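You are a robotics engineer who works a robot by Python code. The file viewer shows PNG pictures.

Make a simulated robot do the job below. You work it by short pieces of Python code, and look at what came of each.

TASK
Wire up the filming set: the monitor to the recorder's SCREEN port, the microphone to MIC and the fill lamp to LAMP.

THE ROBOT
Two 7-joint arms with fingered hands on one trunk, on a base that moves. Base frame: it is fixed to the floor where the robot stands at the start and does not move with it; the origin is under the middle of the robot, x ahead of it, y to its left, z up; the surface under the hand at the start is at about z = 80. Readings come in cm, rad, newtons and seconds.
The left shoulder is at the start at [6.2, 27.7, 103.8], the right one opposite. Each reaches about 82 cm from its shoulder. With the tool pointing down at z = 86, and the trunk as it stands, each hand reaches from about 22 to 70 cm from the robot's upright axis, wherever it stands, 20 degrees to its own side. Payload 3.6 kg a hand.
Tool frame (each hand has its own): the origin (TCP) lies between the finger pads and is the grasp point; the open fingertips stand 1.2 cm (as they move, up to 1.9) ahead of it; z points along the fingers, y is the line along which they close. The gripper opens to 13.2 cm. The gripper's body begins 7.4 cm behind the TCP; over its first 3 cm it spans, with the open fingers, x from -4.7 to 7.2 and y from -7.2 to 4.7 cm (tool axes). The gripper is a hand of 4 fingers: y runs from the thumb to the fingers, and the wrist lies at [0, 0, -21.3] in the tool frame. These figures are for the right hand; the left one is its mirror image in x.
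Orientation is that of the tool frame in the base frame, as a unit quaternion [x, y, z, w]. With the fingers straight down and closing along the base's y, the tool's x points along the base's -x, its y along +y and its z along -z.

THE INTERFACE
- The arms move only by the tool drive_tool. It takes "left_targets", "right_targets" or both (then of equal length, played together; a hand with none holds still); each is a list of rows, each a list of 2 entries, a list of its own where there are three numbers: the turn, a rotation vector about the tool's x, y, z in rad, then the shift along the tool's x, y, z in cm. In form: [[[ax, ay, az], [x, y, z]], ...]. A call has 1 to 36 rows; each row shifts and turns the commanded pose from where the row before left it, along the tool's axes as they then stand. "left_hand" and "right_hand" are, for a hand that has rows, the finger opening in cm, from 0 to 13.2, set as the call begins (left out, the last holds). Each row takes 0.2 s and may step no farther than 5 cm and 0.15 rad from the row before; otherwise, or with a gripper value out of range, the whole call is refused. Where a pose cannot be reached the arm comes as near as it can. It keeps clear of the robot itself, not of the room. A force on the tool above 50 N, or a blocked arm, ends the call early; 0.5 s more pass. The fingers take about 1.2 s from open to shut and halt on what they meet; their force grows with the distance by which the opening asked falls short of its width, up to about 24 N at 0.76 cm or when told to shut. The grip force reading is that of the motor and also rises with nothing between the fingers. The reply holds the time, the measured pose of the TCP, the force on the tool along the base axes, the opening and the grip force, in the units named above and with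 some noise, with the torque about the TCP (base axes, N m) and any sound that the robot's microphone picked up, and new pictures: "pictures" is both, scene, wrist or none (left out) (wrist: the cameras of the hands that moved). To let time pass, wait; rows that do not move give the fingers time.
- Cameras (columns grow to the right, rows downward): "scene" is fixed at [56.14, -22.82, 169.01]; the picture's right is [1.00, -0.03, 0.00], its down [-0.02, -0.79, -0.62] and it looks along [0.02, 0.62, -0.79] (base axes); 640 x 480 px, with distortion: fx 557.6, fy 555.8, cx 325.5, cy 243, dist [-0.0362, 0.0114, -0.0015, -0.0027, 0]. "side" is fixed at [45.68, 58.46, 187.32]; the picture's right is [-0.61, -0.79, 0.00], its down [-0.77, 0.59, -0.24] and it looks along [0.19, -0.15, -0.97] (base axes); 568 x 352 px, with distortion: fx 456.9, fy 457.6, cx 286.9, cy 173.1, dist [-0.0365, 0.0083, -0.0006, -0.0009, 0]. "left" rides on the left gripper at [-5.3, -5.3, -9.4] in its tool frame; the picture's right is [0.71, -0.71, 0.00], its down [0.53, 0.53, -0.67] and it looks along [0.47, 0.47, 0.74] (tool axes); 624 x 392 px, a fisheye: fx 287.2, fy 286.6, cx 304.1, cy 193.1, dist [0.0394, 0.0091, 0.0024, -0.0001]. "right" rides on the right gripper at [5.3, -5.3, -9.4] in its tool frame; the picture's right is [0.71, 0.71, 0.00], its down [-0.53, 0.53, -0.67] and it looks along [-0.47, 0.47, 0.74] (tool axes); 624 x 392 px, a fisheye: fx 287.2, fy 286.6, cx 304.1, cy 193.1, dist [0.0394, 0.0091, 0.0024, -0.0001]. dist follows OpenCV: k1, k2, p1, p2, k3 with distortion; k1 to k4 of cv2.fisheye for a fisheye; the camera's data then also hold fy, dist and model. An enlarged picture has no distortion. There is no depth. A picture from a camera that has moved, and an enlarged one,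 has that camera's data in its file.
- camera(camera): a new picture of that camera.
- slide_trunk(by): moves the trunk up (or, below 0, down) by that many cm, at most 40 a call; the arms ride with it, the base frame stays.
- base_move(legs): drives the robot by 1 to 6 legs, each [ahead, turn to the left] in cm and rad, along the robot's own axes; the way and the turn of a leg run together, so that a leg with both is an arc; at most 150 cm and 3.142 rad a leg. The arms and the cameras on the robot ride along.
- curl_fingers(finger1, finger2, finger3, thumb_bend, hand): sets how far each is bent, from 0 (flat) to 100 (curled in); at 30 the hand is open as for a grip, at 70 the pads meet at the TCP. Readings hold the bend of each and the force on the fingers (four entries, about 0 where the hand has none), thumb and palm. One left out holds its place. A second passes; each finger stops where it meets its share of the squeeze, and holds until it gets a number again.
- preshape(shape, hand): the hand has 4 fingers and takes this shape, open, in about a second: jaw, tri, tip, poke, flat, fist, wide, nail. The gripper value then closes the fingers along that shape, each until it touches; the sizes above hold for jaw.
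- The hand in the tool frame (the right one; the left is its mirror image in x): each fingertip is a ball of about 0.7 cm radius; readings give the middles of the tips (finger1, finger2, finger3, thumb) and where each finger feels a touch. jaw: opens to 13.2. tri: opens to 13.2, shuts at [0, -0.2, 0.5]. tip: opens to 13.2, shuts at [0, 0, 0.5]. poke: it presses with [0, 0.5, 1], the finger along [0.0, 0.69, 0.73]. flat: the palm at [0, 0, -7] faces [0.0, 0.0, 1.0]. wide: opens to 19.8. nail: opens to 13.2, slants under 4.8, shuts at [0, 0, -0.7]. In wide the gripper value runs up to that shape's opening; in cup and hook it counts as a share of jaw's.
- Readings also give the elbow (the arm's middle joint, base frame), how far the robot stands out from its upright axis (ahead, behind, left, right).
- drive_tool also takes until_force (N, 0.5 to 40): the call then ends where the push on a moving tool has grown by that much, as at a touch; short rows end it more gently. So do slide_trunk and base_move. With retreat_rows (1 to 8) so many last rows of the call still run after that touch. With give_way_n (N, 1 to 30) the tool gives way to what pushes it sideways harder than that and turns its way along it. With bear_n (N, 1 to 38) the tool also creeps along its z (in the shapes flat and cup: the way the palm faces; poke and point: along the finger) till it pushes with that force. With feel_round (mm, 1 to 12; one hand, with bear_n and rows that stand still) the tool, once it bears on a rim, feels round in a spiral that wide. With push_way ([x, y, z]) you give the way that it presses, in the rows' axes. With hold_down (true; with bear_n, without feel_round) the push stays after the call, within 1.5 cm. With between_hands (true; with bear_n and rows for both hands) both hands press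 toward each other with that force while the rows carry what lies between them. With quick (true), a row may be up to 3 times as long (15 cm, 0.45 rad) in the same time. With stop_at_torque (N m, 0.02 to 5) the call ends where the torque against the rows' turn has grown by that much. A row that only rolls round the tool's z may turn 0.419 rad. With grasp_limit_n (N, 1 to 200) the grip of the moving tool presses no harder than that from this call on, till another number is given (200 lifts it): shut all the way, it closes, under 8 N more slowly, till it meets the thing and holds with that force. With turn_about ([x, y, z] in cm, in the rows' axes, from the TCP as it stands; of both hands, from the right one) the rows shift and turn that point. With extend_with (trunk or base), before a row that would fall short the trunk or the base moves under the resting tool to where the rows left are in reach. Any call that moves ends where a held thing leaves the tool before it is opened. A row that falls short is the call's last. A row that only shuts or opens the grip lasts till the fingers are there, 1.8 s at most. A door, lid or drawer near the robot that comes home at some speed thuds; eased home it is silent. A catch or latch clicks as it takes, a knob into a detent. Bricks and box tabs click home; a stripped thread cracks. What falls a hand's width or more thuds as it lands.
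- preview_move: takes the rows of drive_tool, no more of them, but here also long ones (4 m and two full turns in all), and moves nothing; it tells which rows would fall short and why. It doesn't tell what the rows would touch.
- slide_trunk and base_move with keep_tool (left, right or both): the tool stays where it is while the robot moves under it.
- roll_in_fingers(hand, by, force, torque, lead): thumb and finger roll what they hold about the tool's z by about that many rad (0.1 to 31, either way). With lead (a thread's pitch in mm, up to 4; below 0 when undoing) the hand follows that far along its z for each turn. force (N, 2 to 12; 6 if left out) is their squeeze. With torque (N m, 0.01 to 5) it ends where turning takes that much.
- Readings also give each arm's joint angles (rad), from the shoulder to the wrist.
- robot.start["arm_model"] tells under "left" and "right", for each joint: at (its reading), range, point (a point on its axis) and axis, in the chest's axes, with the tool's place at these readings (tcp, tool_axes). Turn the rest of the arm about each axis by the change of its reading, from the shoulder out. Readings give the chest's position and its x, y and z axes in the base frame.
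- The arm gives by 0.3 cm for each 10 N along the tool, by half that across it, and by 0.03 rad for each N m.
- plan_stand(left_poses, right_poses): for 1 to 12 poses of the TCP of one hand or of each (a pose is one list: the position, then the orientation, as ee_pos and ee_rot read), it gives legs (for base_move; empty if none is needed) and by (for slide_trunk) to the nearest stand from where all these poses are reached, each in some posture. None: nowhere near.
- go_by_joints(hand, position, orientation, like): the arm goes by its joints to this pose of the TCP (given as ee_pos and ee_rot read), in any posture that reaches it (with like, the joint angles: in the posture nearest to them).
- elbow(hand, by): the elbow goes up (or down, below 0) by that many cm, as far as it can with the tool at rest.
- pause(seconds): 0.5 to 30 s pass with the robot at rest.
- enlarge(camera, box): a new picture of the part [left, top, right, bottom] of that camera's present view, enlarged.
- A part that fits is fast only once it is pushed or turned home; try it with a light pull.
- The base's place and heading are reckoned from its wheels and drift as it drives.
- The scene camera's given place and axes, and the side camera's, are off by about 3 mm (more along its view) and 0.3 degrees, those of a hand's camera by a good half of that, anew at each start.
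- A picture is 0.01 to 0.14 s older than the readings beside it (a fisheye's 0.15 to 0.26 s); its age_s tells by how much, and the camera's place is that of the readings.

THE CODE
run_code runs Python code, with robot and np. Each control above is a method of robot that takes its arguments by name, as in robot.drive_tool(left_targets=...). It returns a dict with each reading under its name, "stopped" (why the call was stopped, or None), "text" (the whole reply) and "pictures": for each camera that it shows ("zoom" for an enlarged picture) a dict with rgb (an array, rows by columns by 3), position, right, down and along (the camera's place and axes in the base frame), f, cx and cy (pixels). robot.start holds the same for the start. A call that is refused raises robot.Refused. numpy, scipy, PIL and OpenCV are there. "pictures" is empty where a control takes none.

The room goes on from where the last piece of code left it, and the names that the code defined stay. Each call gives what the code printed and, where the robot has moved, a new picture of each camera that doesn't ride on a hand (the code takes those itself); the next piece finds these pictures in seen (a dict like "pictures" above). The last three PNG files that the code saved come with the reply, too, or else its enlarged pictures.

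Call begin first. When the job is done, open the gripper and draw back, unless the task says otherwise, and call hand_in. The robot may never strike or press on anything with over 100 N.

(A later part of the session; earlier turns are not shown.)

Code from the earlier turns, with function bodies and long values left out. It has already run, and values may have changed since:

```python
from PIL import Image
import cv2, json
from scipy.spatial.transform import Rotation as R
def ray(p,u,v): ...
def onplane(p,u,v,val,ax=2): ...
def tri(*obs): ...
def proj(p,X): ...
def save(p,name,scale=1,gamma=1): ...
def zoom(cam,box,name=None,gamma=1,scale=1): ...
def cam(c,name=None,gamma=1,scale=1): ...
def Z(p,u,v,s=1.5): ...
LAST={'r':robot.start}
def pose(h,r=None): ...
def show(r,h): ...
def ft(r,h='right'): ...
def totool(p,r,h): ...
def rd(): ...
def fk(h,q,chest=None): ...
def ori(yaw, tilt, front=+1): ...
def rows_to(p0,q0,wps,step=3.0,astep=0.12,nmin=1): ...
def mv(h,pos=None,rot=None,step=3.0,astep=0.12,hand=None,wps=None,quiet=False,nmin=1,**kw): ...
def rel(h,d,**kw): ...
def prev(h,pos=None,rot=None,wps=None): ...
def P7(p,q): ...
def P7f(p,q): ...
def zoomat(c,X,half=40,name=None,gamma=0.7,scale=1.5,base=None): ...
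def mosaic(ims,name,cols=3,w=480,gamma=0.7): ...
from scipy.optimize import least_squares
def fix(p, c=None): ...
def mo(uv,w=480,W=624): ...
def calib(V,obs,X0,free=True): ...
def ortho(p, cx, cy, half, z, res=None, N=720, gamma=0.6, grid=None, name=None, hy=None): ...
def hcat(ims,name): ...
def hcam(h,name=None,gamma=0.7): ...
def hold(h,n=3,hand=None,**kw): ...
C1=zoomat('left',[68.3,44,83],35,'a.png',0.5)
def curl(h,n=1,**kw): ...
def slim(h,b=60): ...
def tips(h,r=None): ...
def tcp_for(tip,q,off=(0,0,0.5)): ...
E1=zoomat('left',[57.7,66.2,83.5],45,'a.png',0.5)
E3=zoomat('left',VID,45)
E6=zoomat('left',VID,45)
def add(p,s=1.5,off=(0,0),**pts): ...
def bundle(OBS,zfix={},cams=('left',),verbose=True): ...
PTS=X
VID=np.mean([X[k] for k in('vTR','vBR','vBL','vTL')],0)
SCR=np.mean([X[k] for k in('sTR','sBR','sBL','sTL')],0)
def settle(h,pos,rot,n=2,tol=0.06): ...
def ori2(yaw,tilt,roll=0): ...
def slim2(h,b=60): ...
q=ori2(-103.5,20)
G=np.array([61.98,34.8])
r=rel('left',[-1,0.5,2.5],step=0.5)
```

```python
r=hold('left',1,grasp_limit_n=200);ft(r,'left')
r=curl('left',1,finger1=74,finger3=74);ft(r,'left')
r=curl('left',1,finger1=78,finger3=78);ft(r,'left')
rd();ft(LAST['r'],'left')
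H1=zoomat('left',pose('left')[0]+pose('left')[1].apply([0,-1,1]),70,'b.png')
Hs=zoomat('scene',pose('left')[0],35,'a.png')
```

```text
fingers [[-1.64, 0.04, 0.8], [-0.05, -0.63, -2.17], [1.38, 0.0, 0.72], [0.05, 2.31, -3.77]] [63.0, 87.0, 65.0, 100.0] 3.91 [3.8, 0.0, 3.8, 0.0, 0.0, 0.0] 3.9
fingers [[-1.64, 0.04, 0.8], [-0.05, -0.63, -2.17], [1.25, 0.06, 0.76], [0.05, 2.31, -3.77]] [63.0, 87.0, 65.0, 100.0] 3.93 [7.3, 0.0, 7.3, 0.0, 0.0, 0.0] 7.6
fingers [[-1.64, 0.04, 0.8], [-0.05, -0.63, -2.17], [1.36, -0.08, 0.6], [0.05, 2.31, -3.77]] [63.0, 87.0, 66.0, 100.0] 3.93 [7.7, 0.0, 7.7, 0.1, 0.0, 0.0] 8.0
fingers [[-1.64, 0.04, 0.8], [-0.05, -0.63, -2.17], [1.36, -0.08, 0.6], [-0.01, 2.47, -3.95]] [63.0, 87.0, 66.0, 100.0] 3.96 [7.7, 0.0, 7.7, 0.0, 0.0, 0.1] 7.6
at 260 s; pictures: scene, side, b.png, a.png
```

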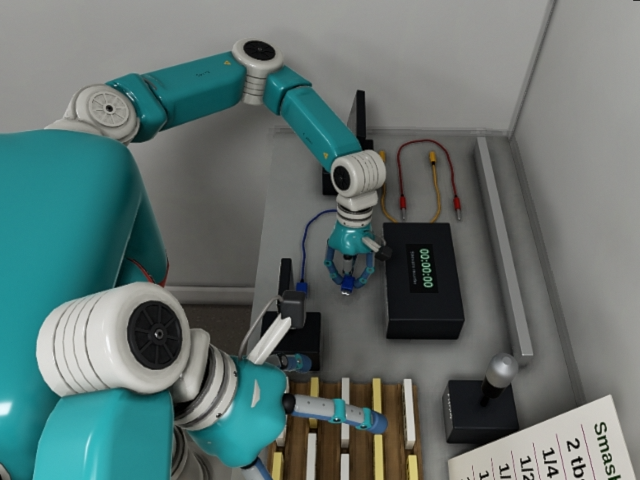

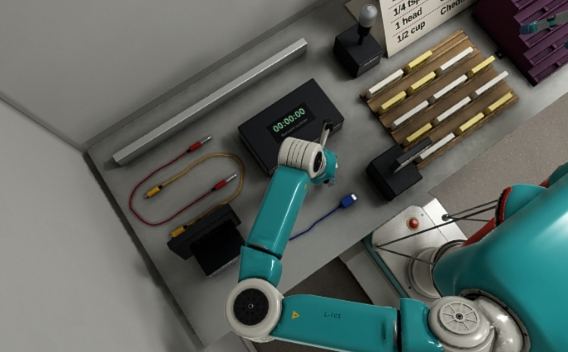

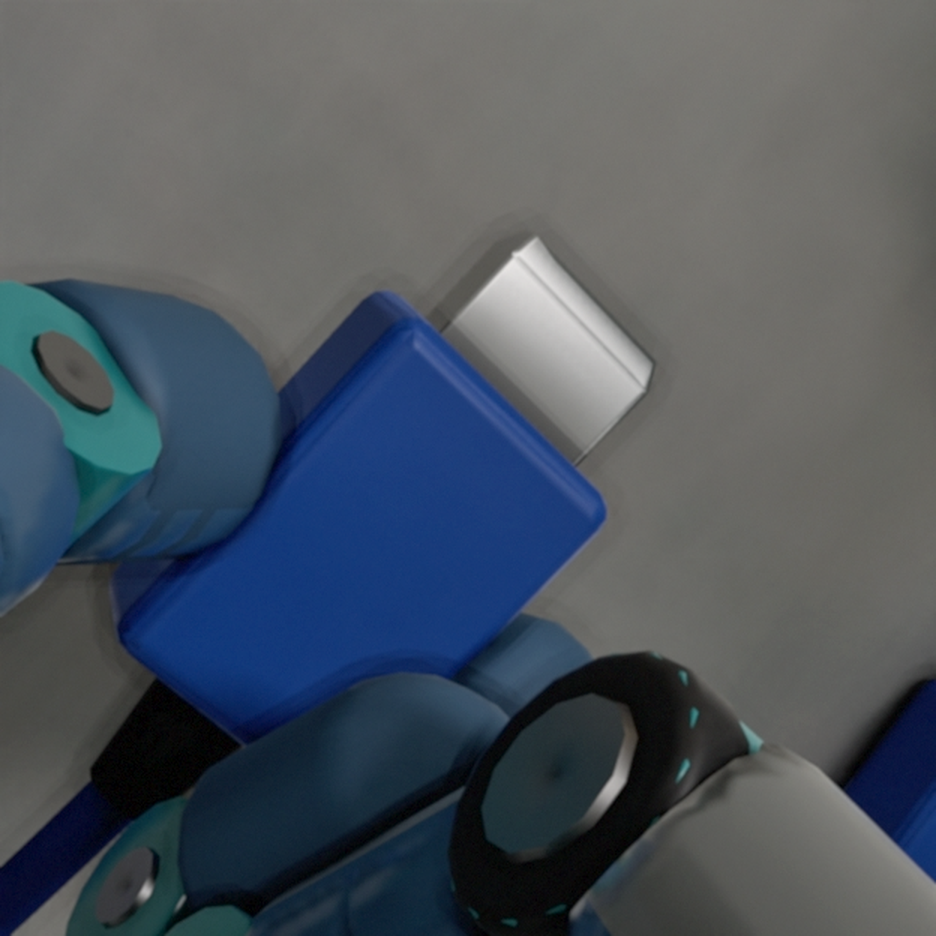

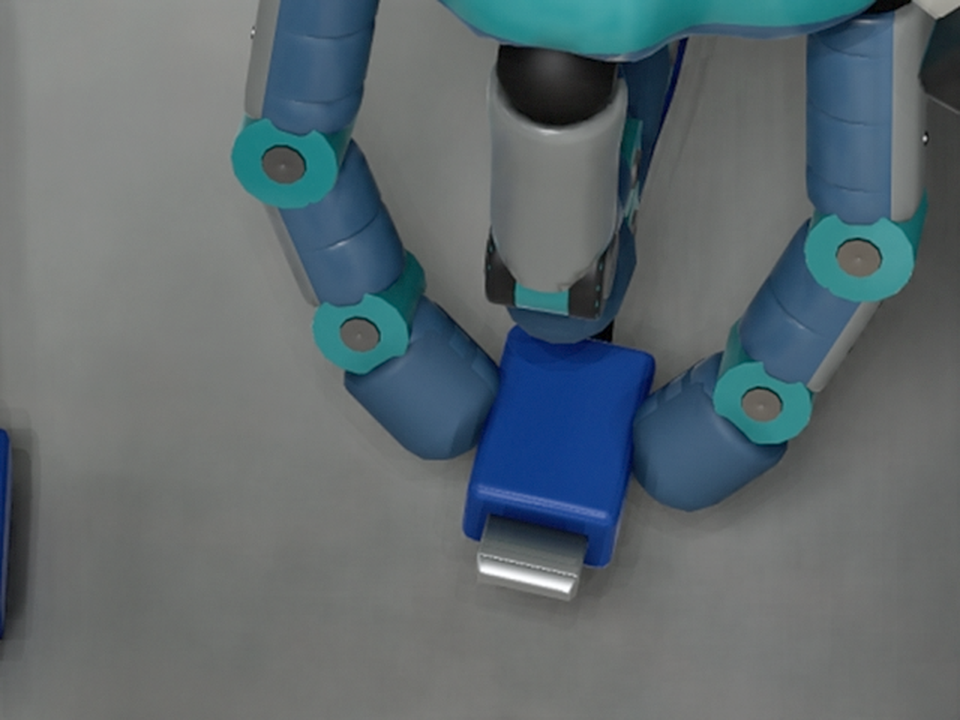

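```python
r=mv('left',wps=[([60,38,89],ori2(-95,20)),([58,46,91],ori2(-50,20))],step=1.5,astep=0.08);ft(r,'left')
zoomat('scene',[55,48,82],90,'a.png')
r=mv('left',wps=[([52,56,90],ori2(-10,20)),([50.5,66,86],ori2(-2.6,20))],step=1.5,astep=0.08);ft(r,'left');print(r['left_joint angles'])
rd();zoomat('scene',[52,55,82],90,'b.png');hcam('left','c.png')
```

```text
t=262.8 left pos [58.21 46.01 91.1 ] z [ 0.221 -0.263 -0.939] y [-0.602  0.721 -0.344] F [0.4, 0.3, 0.3] w 3.94 g 7.5 elb [34.56, 72.64, 117.37] stop None
fingers [[-1.64, 0.04, 0.8], [-0.05, -0.63, -2.17], [1.36, -0.08, 0.6], [0.12, 2.3, -3.81]] [63.0, 87.0, 66.0, 100.0] 3.94 [7.7, 0.0, 7.6, 0.0, 0.1, 0.0] 7.5
t=267.0 left pos [50.44 66.16 86.04] z [ 0.34  -0.013 -0.94 ] y [-0.94   0.042 -0.34 ] F [-0.4, 0.0, 0.0] w 3.96 g 7.1 elb [23.97, 72.11, 127.34] stop None
fingers [[-1.64, 0.04, 0.8], [-0.05, -0.63, -2.17], [1.36, -0.08, 0.6], [0.0, 2.32, -3.81]] [63.0, 87.0, 66.0, 100.0] 3.96 [7.6, 0.0, 7.8, 0.0, 0.0, 0.0] 7.1
[0.454, 2.061, -1.157, 2.229, -1.871, 0.447, 0.661]
at 267 s; pictures: scene, side, a.png, b.png, c.png
```

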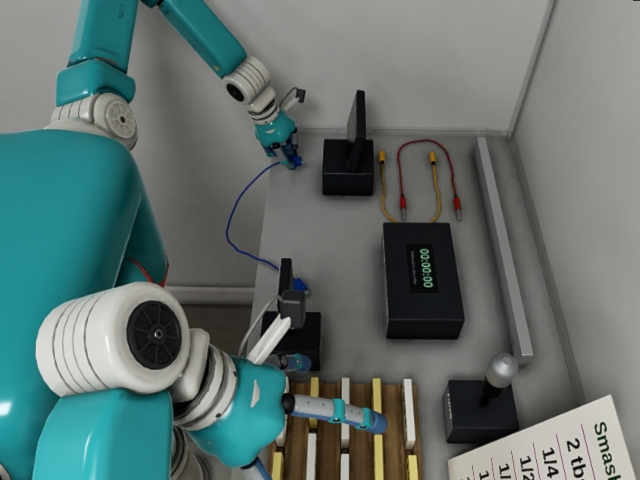

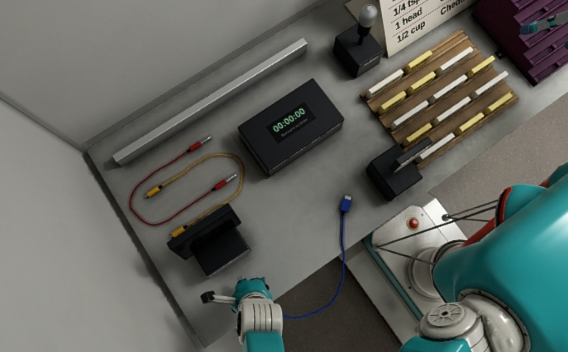

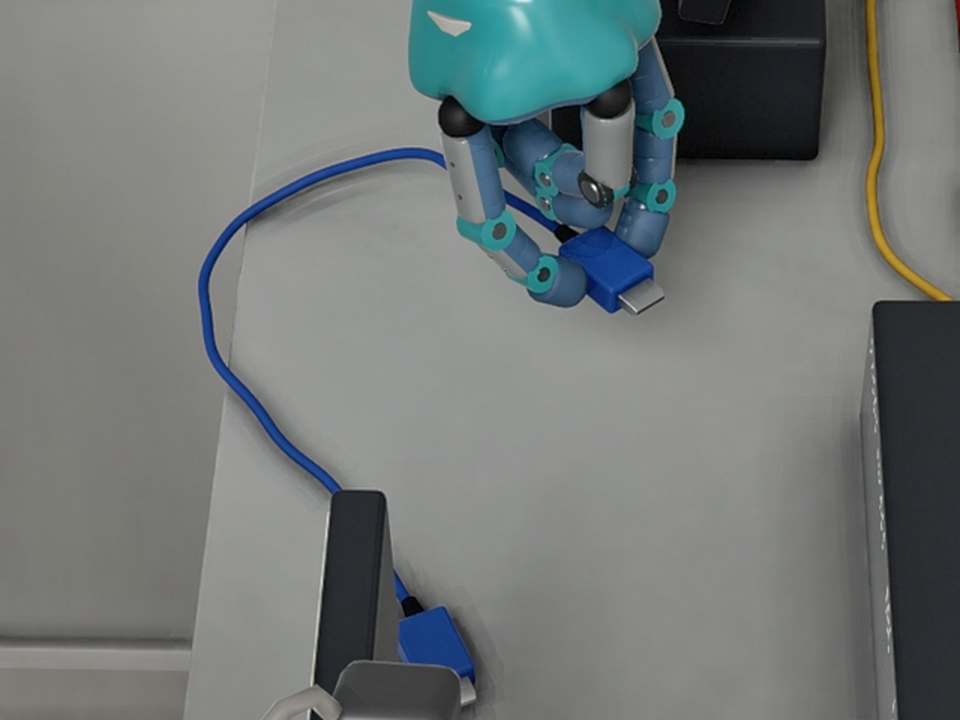

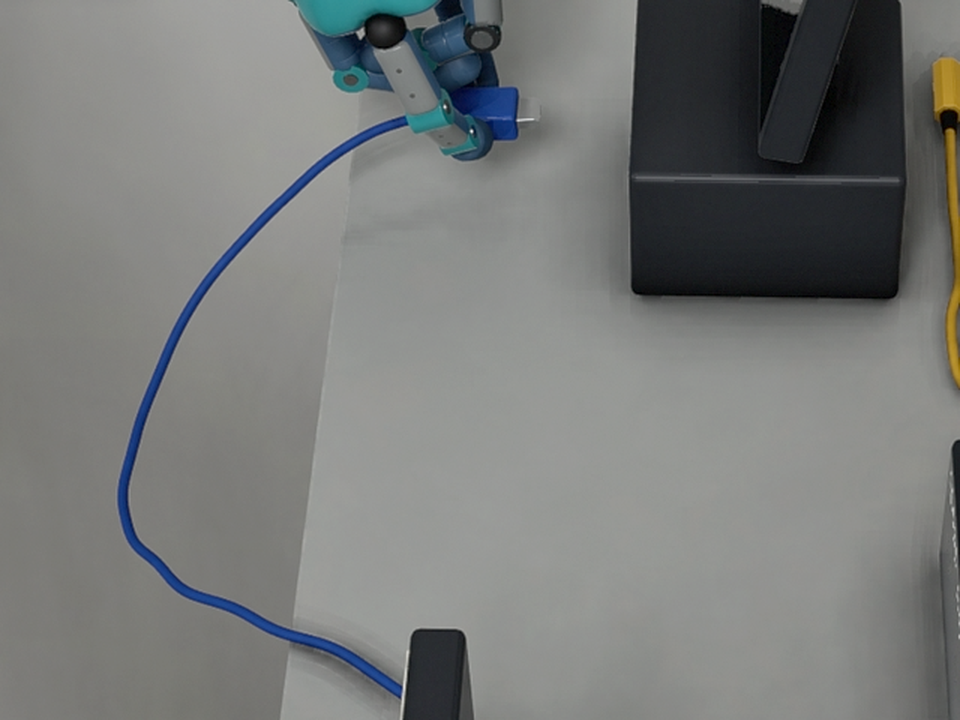

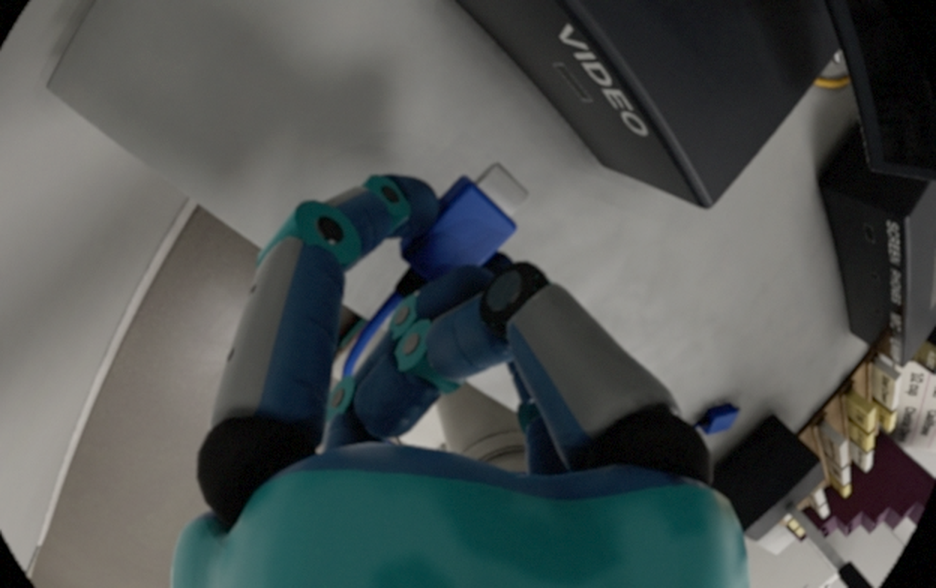

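```python
q=ori2(-2.6,20)
a=np.array([np.cos(np.radians(-2.6)),np.sin(np.radians(-2.6)),0])
tgt=tcp_for(VID-3.6*a+[0,0,0.2],q,(-0.14,0,0.7))
mv('left',tgt,q,step=0.8,until_force=3);settle('left',tgt,q)
I1=zoomat('left',VID-1.5*a,60,'a.png',0.6)
I1s=zoomat('scene',VID-0.5*a,53,'b.png',0.6,2)
```

```text
t=269.4 left pos [53.45 66.11 84.35] z [ 0.34  -0.013 -0.94 ] y [-0.94   0.042 -0.34 ] F [-0.8, 1.3, -1.0] w 3.96 g 7.4 elb [25.82, 73.07, 124.12] stop None
t=271.4 left pos [53.37 66.03 84.44] z [ 0.338 -0.016 -0.941] y [-0.94   0.05  -0.339] F [0.0, -0.1, -0.4] w 3.96 g 7.9 elb [25.68, 73.11, 124.2] stop None
at 271 s; pictures: scene, side, a.png, b.png
```

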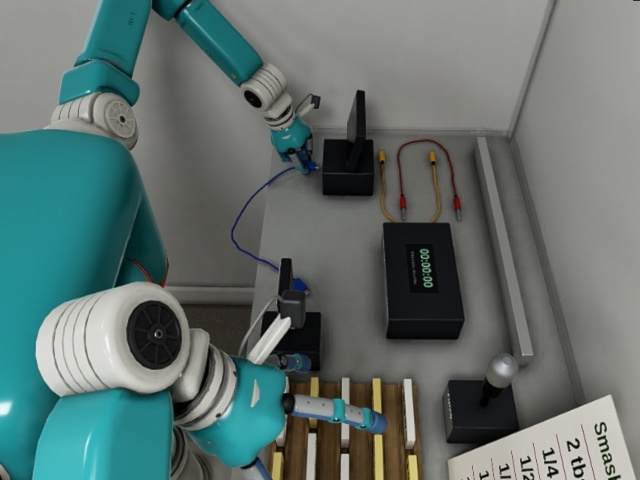

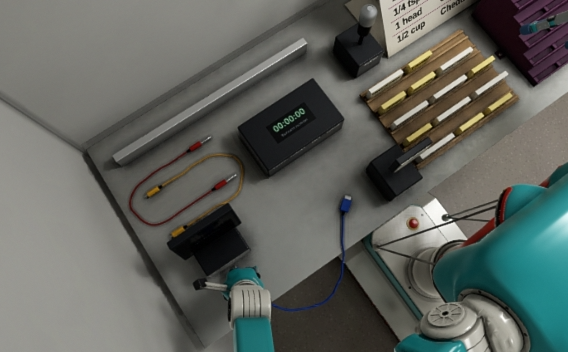

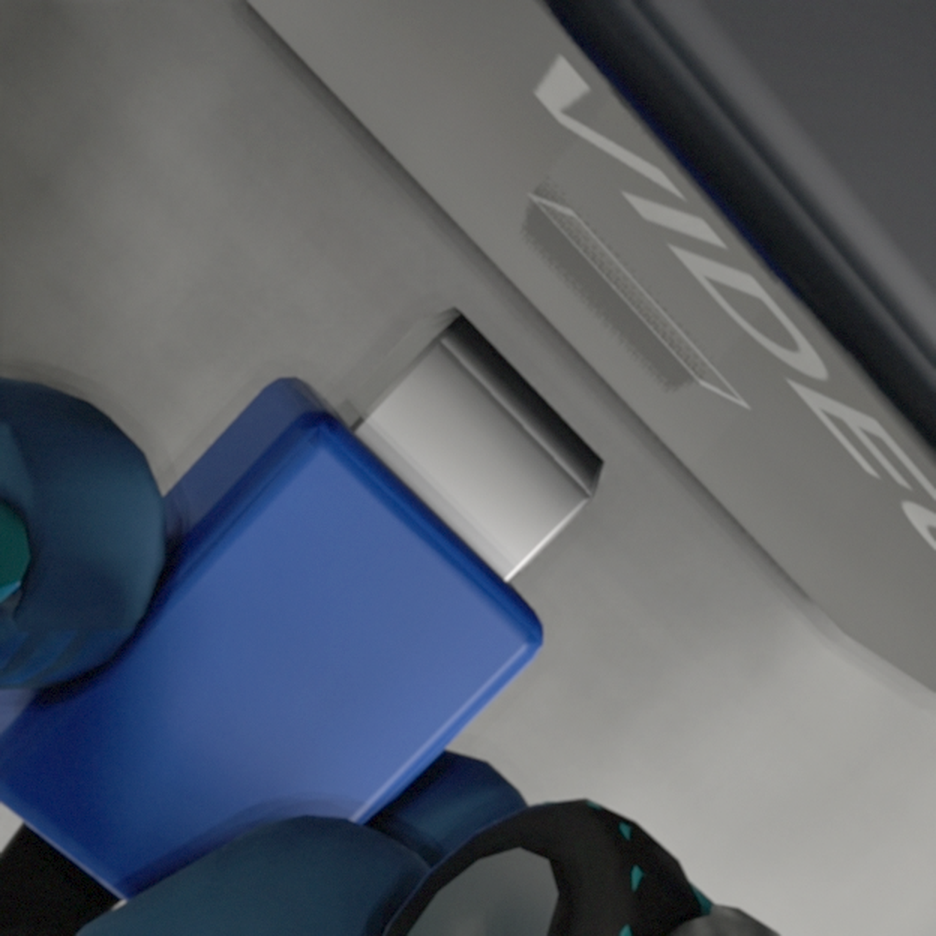

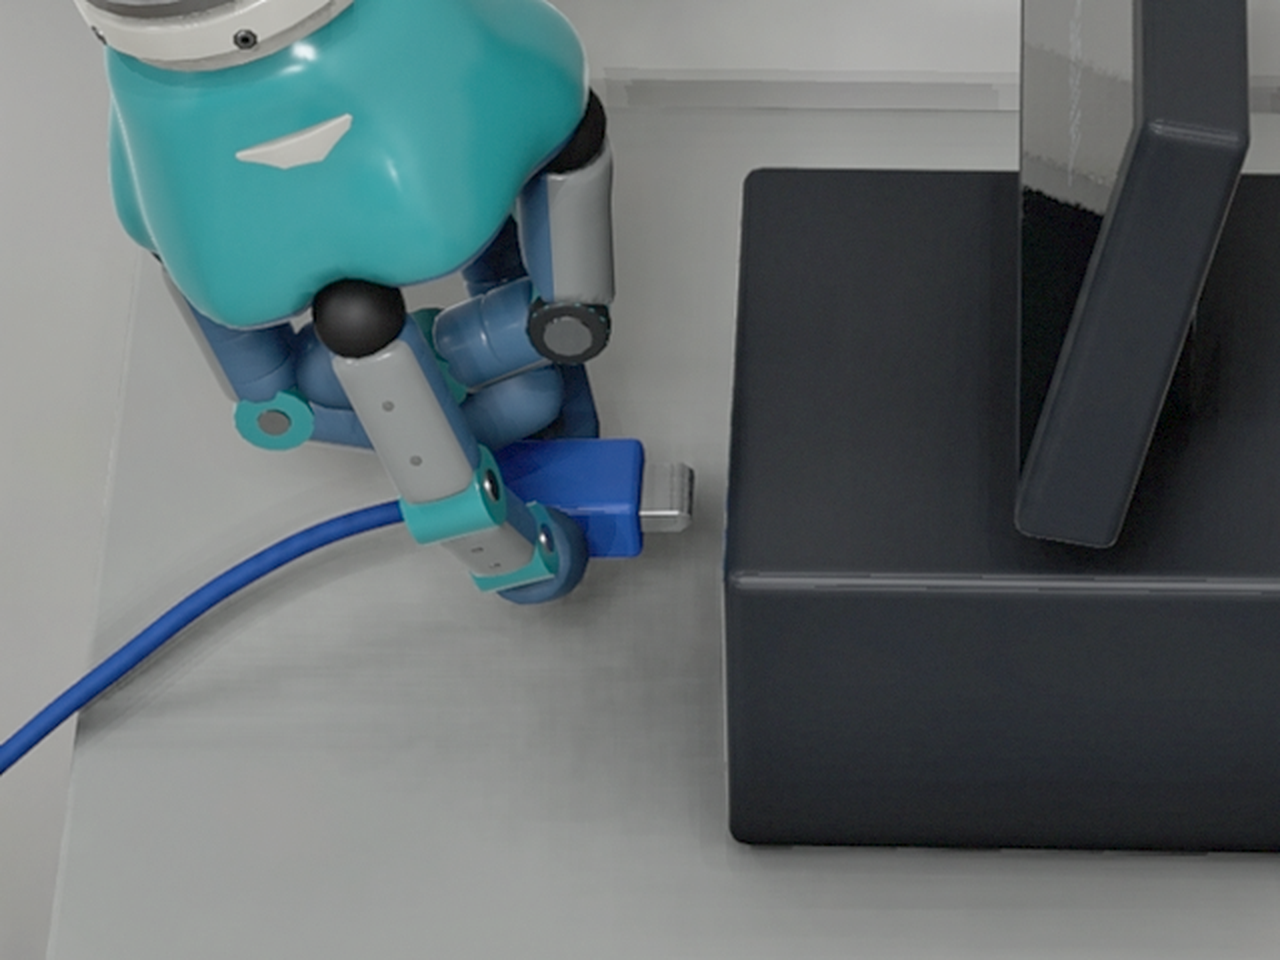

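```python
def frame(yaw,pitch=0,roll=0): return R.from_euler('ZYX',[yaw,-pitch,roll],degrees=True)
def planeview(p,c,e1,e2,h1,h2,N=720,gamma=0.55,grid=1,name=None):
    q=fix(p);res=2*h1/N;NY=int(round(2*h2/res))
    s=-h1+(np.arange(N)+.5)*res;t=h2-(np.arange(NY)+.5)*res
    SS,TT=np.meshgrid(s,t);P=np.array(c)+SS.reshape(-1,1)*e1+TT.reshape(-1,1)*e2
    uv=proj(q,P).astype(np.float32)
    im=cv2.remap(p['rgb'],uv[:,0].reshape(NY,N),uv[:,1].reshape(NY,N),cv2.INTER_CUBIC)
    im=np.ascontiguousarray((255*(im/255.)**gamma).astype(np.uint8));ov=im.copy()
    for x in np.arange(-np.floor(h1/grid)*grid,h1,grid):
        u=int(round((x+h1)/res-.5));cv2.line(ov,(u,0),(u,NY),(0,255,255),1)
        for o in(im,ov):cv2.putText(o,f'{x:.2g}',(u+2,12),0,0.42,(255,255,0),1,cv2.LINE_AA)
    for y in np.arange(-np.floor(h2/grid)*grid,h2,grid):
        v=int(round((h2-y)/res-.5));cv2.line(ov,(0,v),(N,v),(0,255,255),1)
        for o in(im,ov):cv2.putText(o,f'{y:.2g}',(2,v-2),0,0.42,(255,255,0),1,cv2.LINE_AA)
    im=cv2.addWeighted(ov,0.3,im,0.7,0)
    if name: Image.fromarray(im).save(name)
    return im
def facerect(p,c,yaw,h1=6,h2=4.5,**kw):
    F=frame(yaw);return planeview(p,c,F.apply([0,-1,0]),np.array([0,0,1.]),h1,h2,**kw)
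hcat([facerect(E1,VID,-2.6),facerect(E3,VID,-2.6)],'a.png')
hcat([facerect(E6,VID,-2.6),facerect(C1,SCR,-2.6)],'b.png')
```

```text
at 271 s; pictures: a.png, b.png
```

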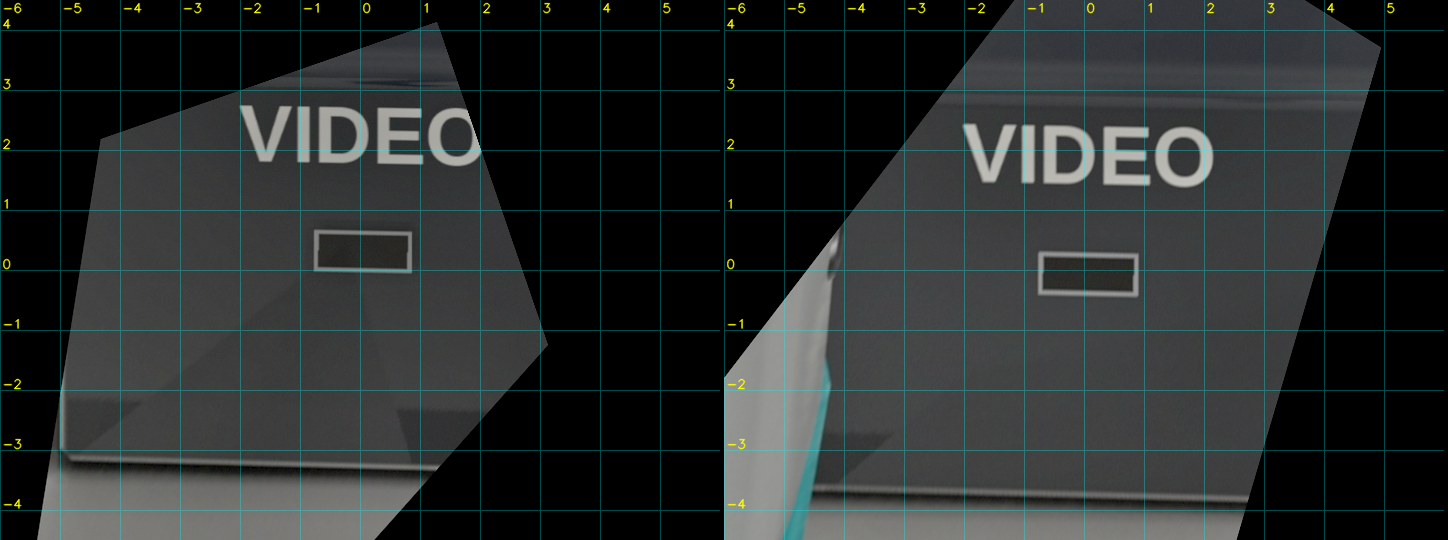

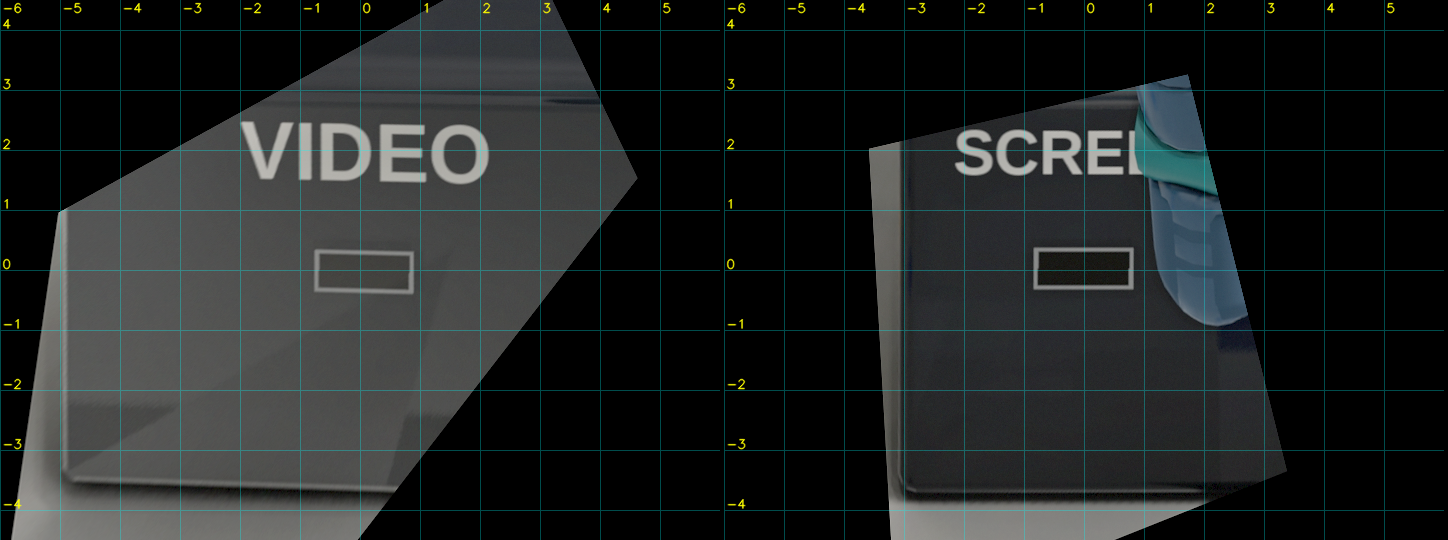

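```python
def shiftcam(p,X,uv):
    # turn the camera a little so that world points X fall on pixels uv (mean)
    q=dict(fix(p));X=np.atleast_2d(X);uv=np.atleast_2d(uv)
    def app(x):
        dR=R.from_rotvec(x[0]*np.array(q['right'])+x[1]*np.array(q['down']));w=dict(q)
        for k in('right','down','along'): w[k]=dR.apply(q[k])
        return w
    s=least_squares(lambda x:(proj(app(x),X)-uv).ravel(),[0,0]);print('camshift',s.x,'res px',s.fun.round(1));return app(s.x)
def px(uv,s=1.5): return (np.array(uv,float)+.5)/s-.5
i1=shiftcam(I1,[PTS[k] for k in('vTR','vBL','vV','vEb')],px([(750,409),(528,193),(560,56),(789,380)]))
FV=frame(-3.5)
box=VID+FV.apply([[0.3,5.1-.06,2.95-.06],[0.3,-5.1+.06,2.95-.06],[0.3,-5.1+.06,-3.8+.06]])
print(proj(I1s,box)*2)
i1s=shiftcam(I1s,box,px([(757,168),(740,578),(745,843)],2))
def loc(X,O=VID,F=FV): return F.inv().apply(np.array(X)-O)
def tr2(u1,u2,c1=None,c2=None,s1=1.5,s2=2):
    X,e=tri((c1 or i1,*px(u1,s1)),(c2 or i1s,*px(u2,s2)));return loc(X),e
print('metal top, +y, chamfer',tr2((441,341),(685,463)))
print('metal top, -y, chamfer',tr2((590,497),(684,511)))
print('metal top -y at body',tr2((508,581),(641,512)))
print('body top front -y',tr2((543,636),(638,512)))
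print('body top front +y',tr2((322,420),(641,440)))
hcat([planeview(i1,VID+FV.apply([-2,0,0.1]),FV.apply([1,0,0]),FV.apply([0,1,0]),3,2.5,grid=0.5),planeview(i1s,VID+FV.apply([-2,0,0.1]),FV.apply([1,0,0]),FV.apply([0,1,0]),3,2.5,grid=0.5)],'a.png')
```

```text
camshift [ 0.011 -0.001] res px [ 4.8  6.1 -3.7  2.7 -0.1 -8.3 -1.2  0.3]
[[696.268 173.868]
 [675.76  559.895]
 [679.535 820.093]]
camshift [ 0.002 -0.009] res px [ 1.4  8.8 -0.4 -3.3 -1.  -5.7]
metal top, +y, chamfer (array([-0.926,  0.731, -0.039]), [0.02, 0.02])
metal top, -y, chamfer (array([-0.915, -0.581,  0.008]), [0.01, 0.01])
metal top -y at body (array([-1.643, -0.584, -0.031]), [0.05, 0.05])
body top front -y (array([-1.71 , -0.861,  0.234]), [0.02, 0.02])
body top front +y (array([-1.718,  1.041,  0.224]), [0.05, 0.05])
at 271 s; pictures: a.png
```

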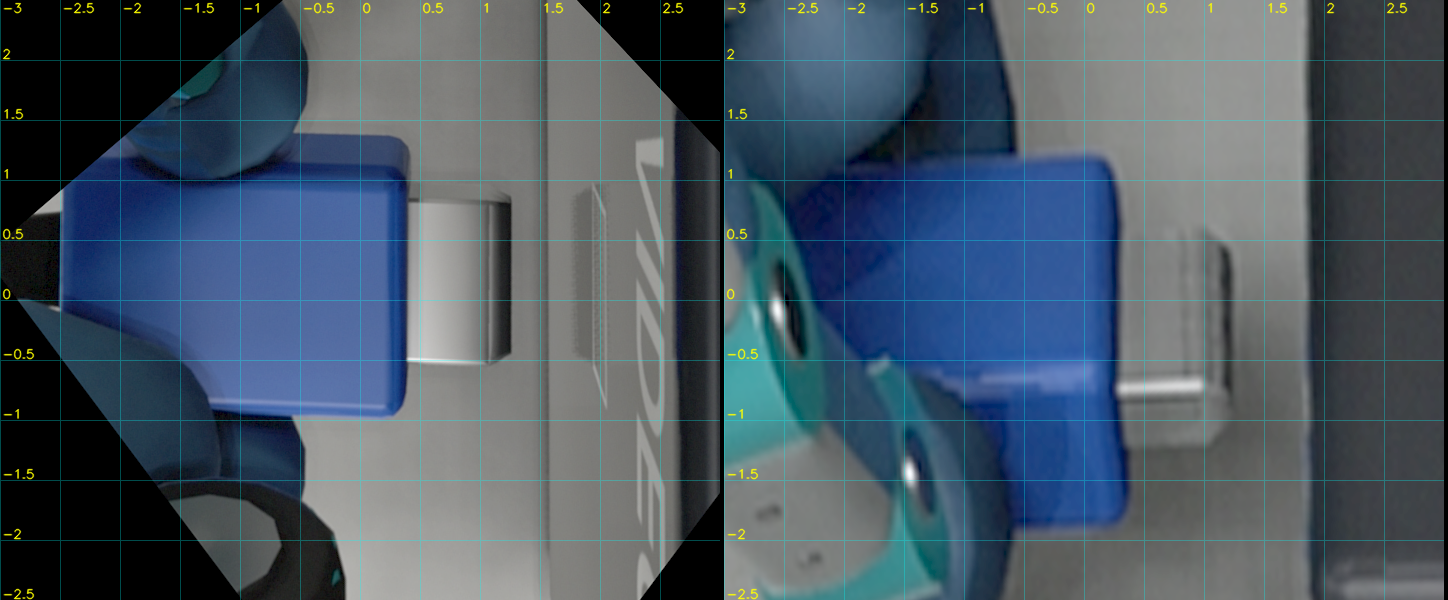

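```python
def adjust(h,pivot,d,ypr=(0,0,0),F=None,**kw):
    # turn about pivot (world) by yaw,pitch(up +),roll in frame F, and shift by d (in F)
    p,q=pose(h);dR=F*frame(*ypr)*F.inv()
    pn=np.array(pivot)+dR.apply(p-pivot)+F.apply(d)
    kw.setdefault('step',0.3);kw.setdefault('astep',0.03);kw.setdefault('nmin',2)
    r=mv(h,pn,dR*q,quiet=True,**kw);r2=rd();p2,q2=pose(h)
    print('err',F.inv().apply(p2-pn),np.degrees(F.inv().apply((q2*(dR*q).inv()).as_rotvec())),'F',F.inv().apply(r2[h+'_mean force']),r['stopped']);return r
TIPW=VID+FV.apply([-0.75,0.05,-0.3]);P_,Q_=pose('left');TIPT=Q_.inv().apply(TIPW-P_);print(TIPT)
adjust('left',TIPW,[0.35,-0.05,0.3],(1,-2.9,1),FV)
I2=zoomat('left',VID-1.0*a,55,'a.png',0.6)
I2s=zoomat('scene',VID-0.5*a,53,'b.png',0.6,2)
hcat([planeview(I2,VID+FV.apply([-1.5,0,0.22]),FV.apply([1,0,0]),FV.apply([0,1,0]),3,2.5,grid=0.5),planeview(dict(i1s,rgb=I2s['rgb']),VID+FV.apply([-1.5,0,0.22]),FV.apply([1,0,0]),FV.apply([0,1,0]),3,2.5,grid=0.5)],'c.png')
```

```text
[-0.306 -2.56   2.138]
err [0.189 0.181 0.069] [-0.3   -0.093  0.319] F [-0.559 -0.194 -0.31 ] None
at 273 s; pictures: scene, side, a.png, b.png, c.png
```

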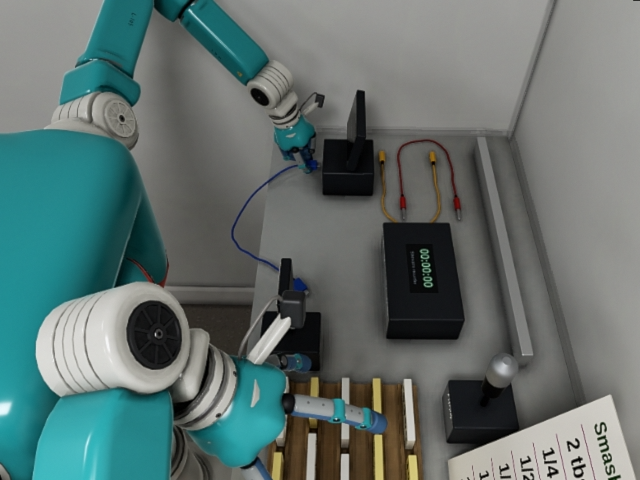

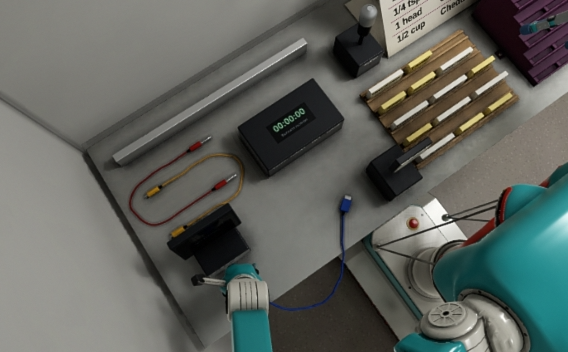

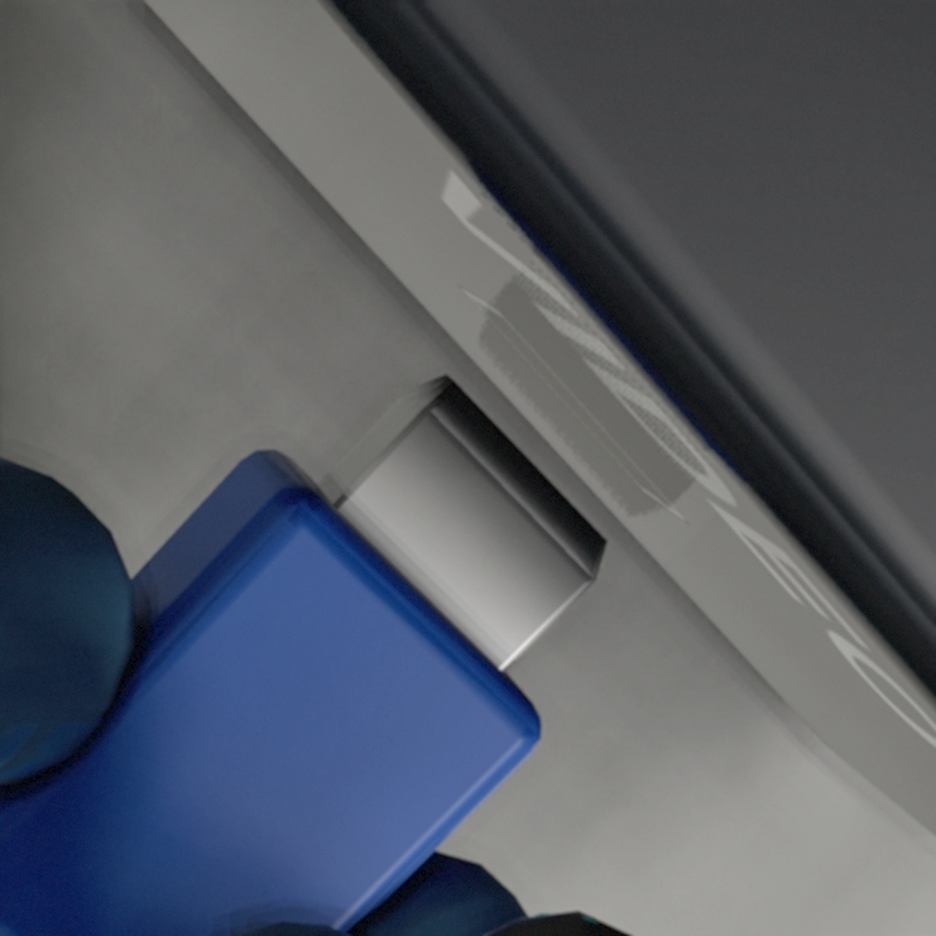

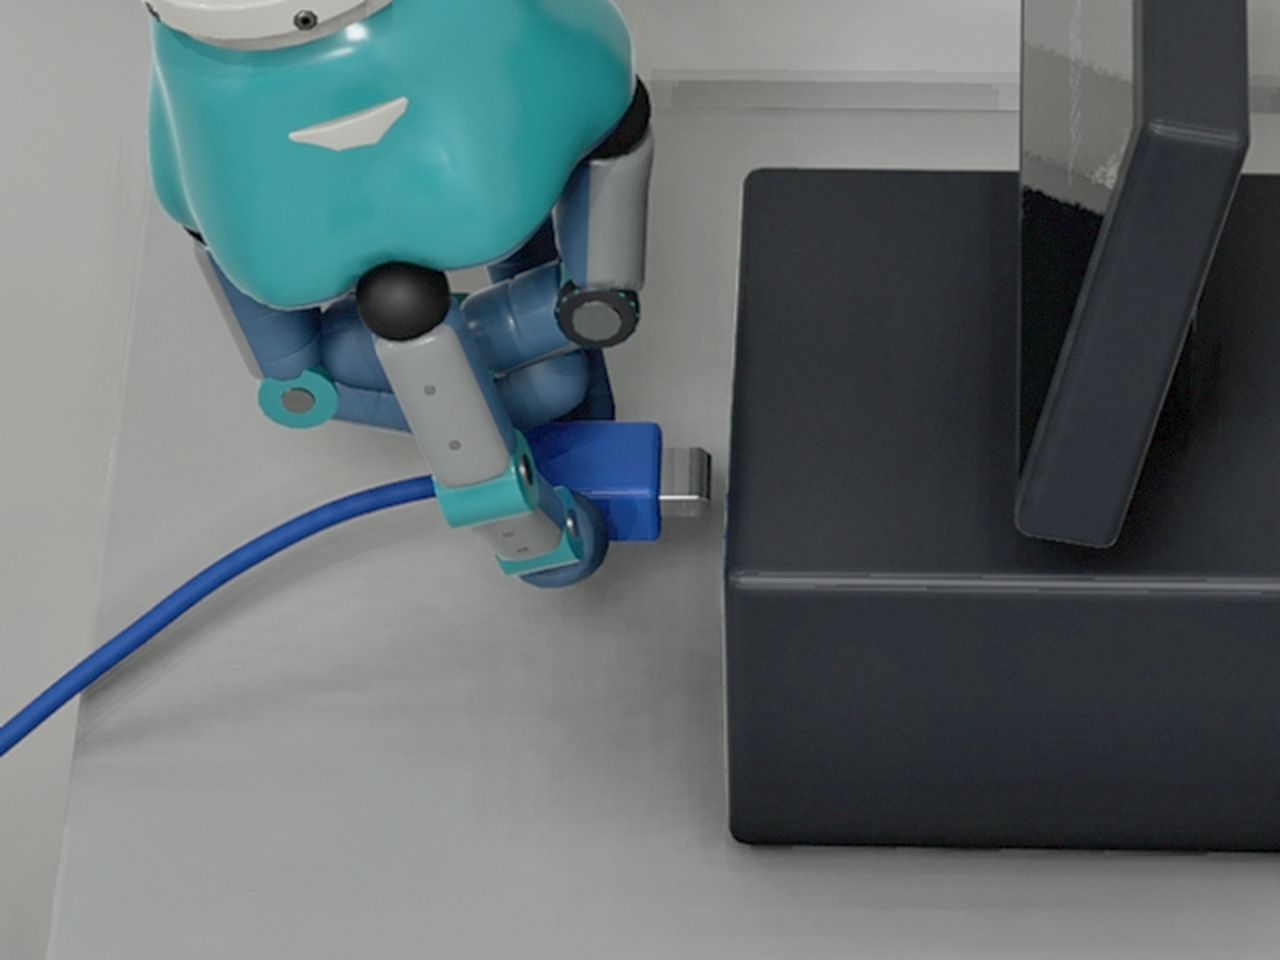

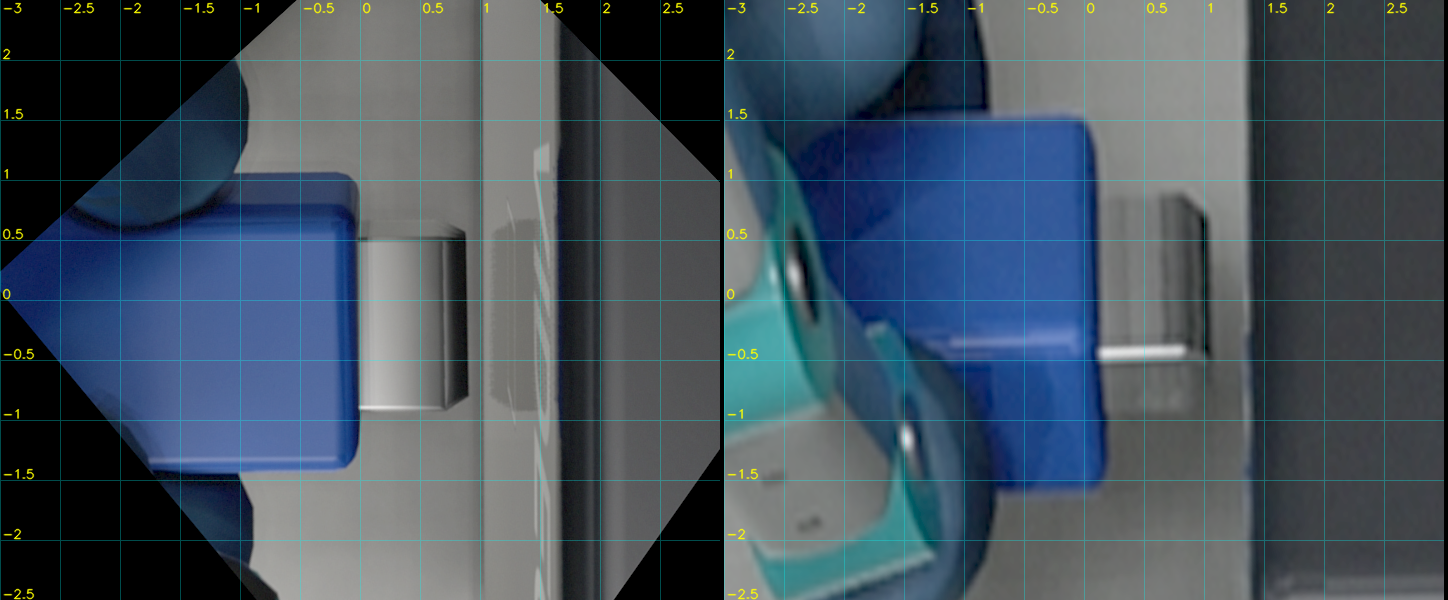

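```python
def push(h,F,d,step=0.08,force=4,**kw):
    p0,q0=pose(h)
    r=rel(h,F.apply(d),step=step,until_force=force,quiet=True,**kw);f1=F.inv().apply(r[h+'_contact_force']);r2=rd()
    snd=[l for l in (r['text']+'\n'+r2['text']).split('\n') if 'sound' in l.lower() or 'click' in l.lower() or 'heard' in l.lower()]
    print('moved',F.inv().apply(pose(h)[0]-p0),'Fstop',f1,'F',F.inv().apply(r2[h+'_mean force']),'fing',r2[h+'_finger forces'],(r['stopped'] or '')[:60],snd);return r
r=push('left',FV,[1.0,0,-0.03])
I3=zoomat('left',VID-1.0*a,55,'a.png',0.6)
I3s=zoomat('scene',VID-0.5*a,53,'b.png',0.6,2)
```

```text
t=276.1 left pos [54.48 66.15 84.77] z [ 0.295  0.005 -0.955] y [-0.955  0.035 -0.295] F [-0.4, 0.2, 0.8] w 3.93 g 7.6 elb [26.4, 73.58, 123.42] stop stopped in row 13 (left hand): the force on the tool changed by as much as was asked; the commanded pose now lies on the row's line, as far along as the tool got
moved [ 0.493  0.13  -0.2  ] Fstop [-0.411  0.175  0.8  ] F [-0.237 -0.225 -0.02 ] fing [7.6, 0.1, 8.0, 0.0, 0.0, 0.0] stopped in row 13 (left hand): the force on the tool changed []
at 277 s; pictures: scene, side, a.png, b.png
```

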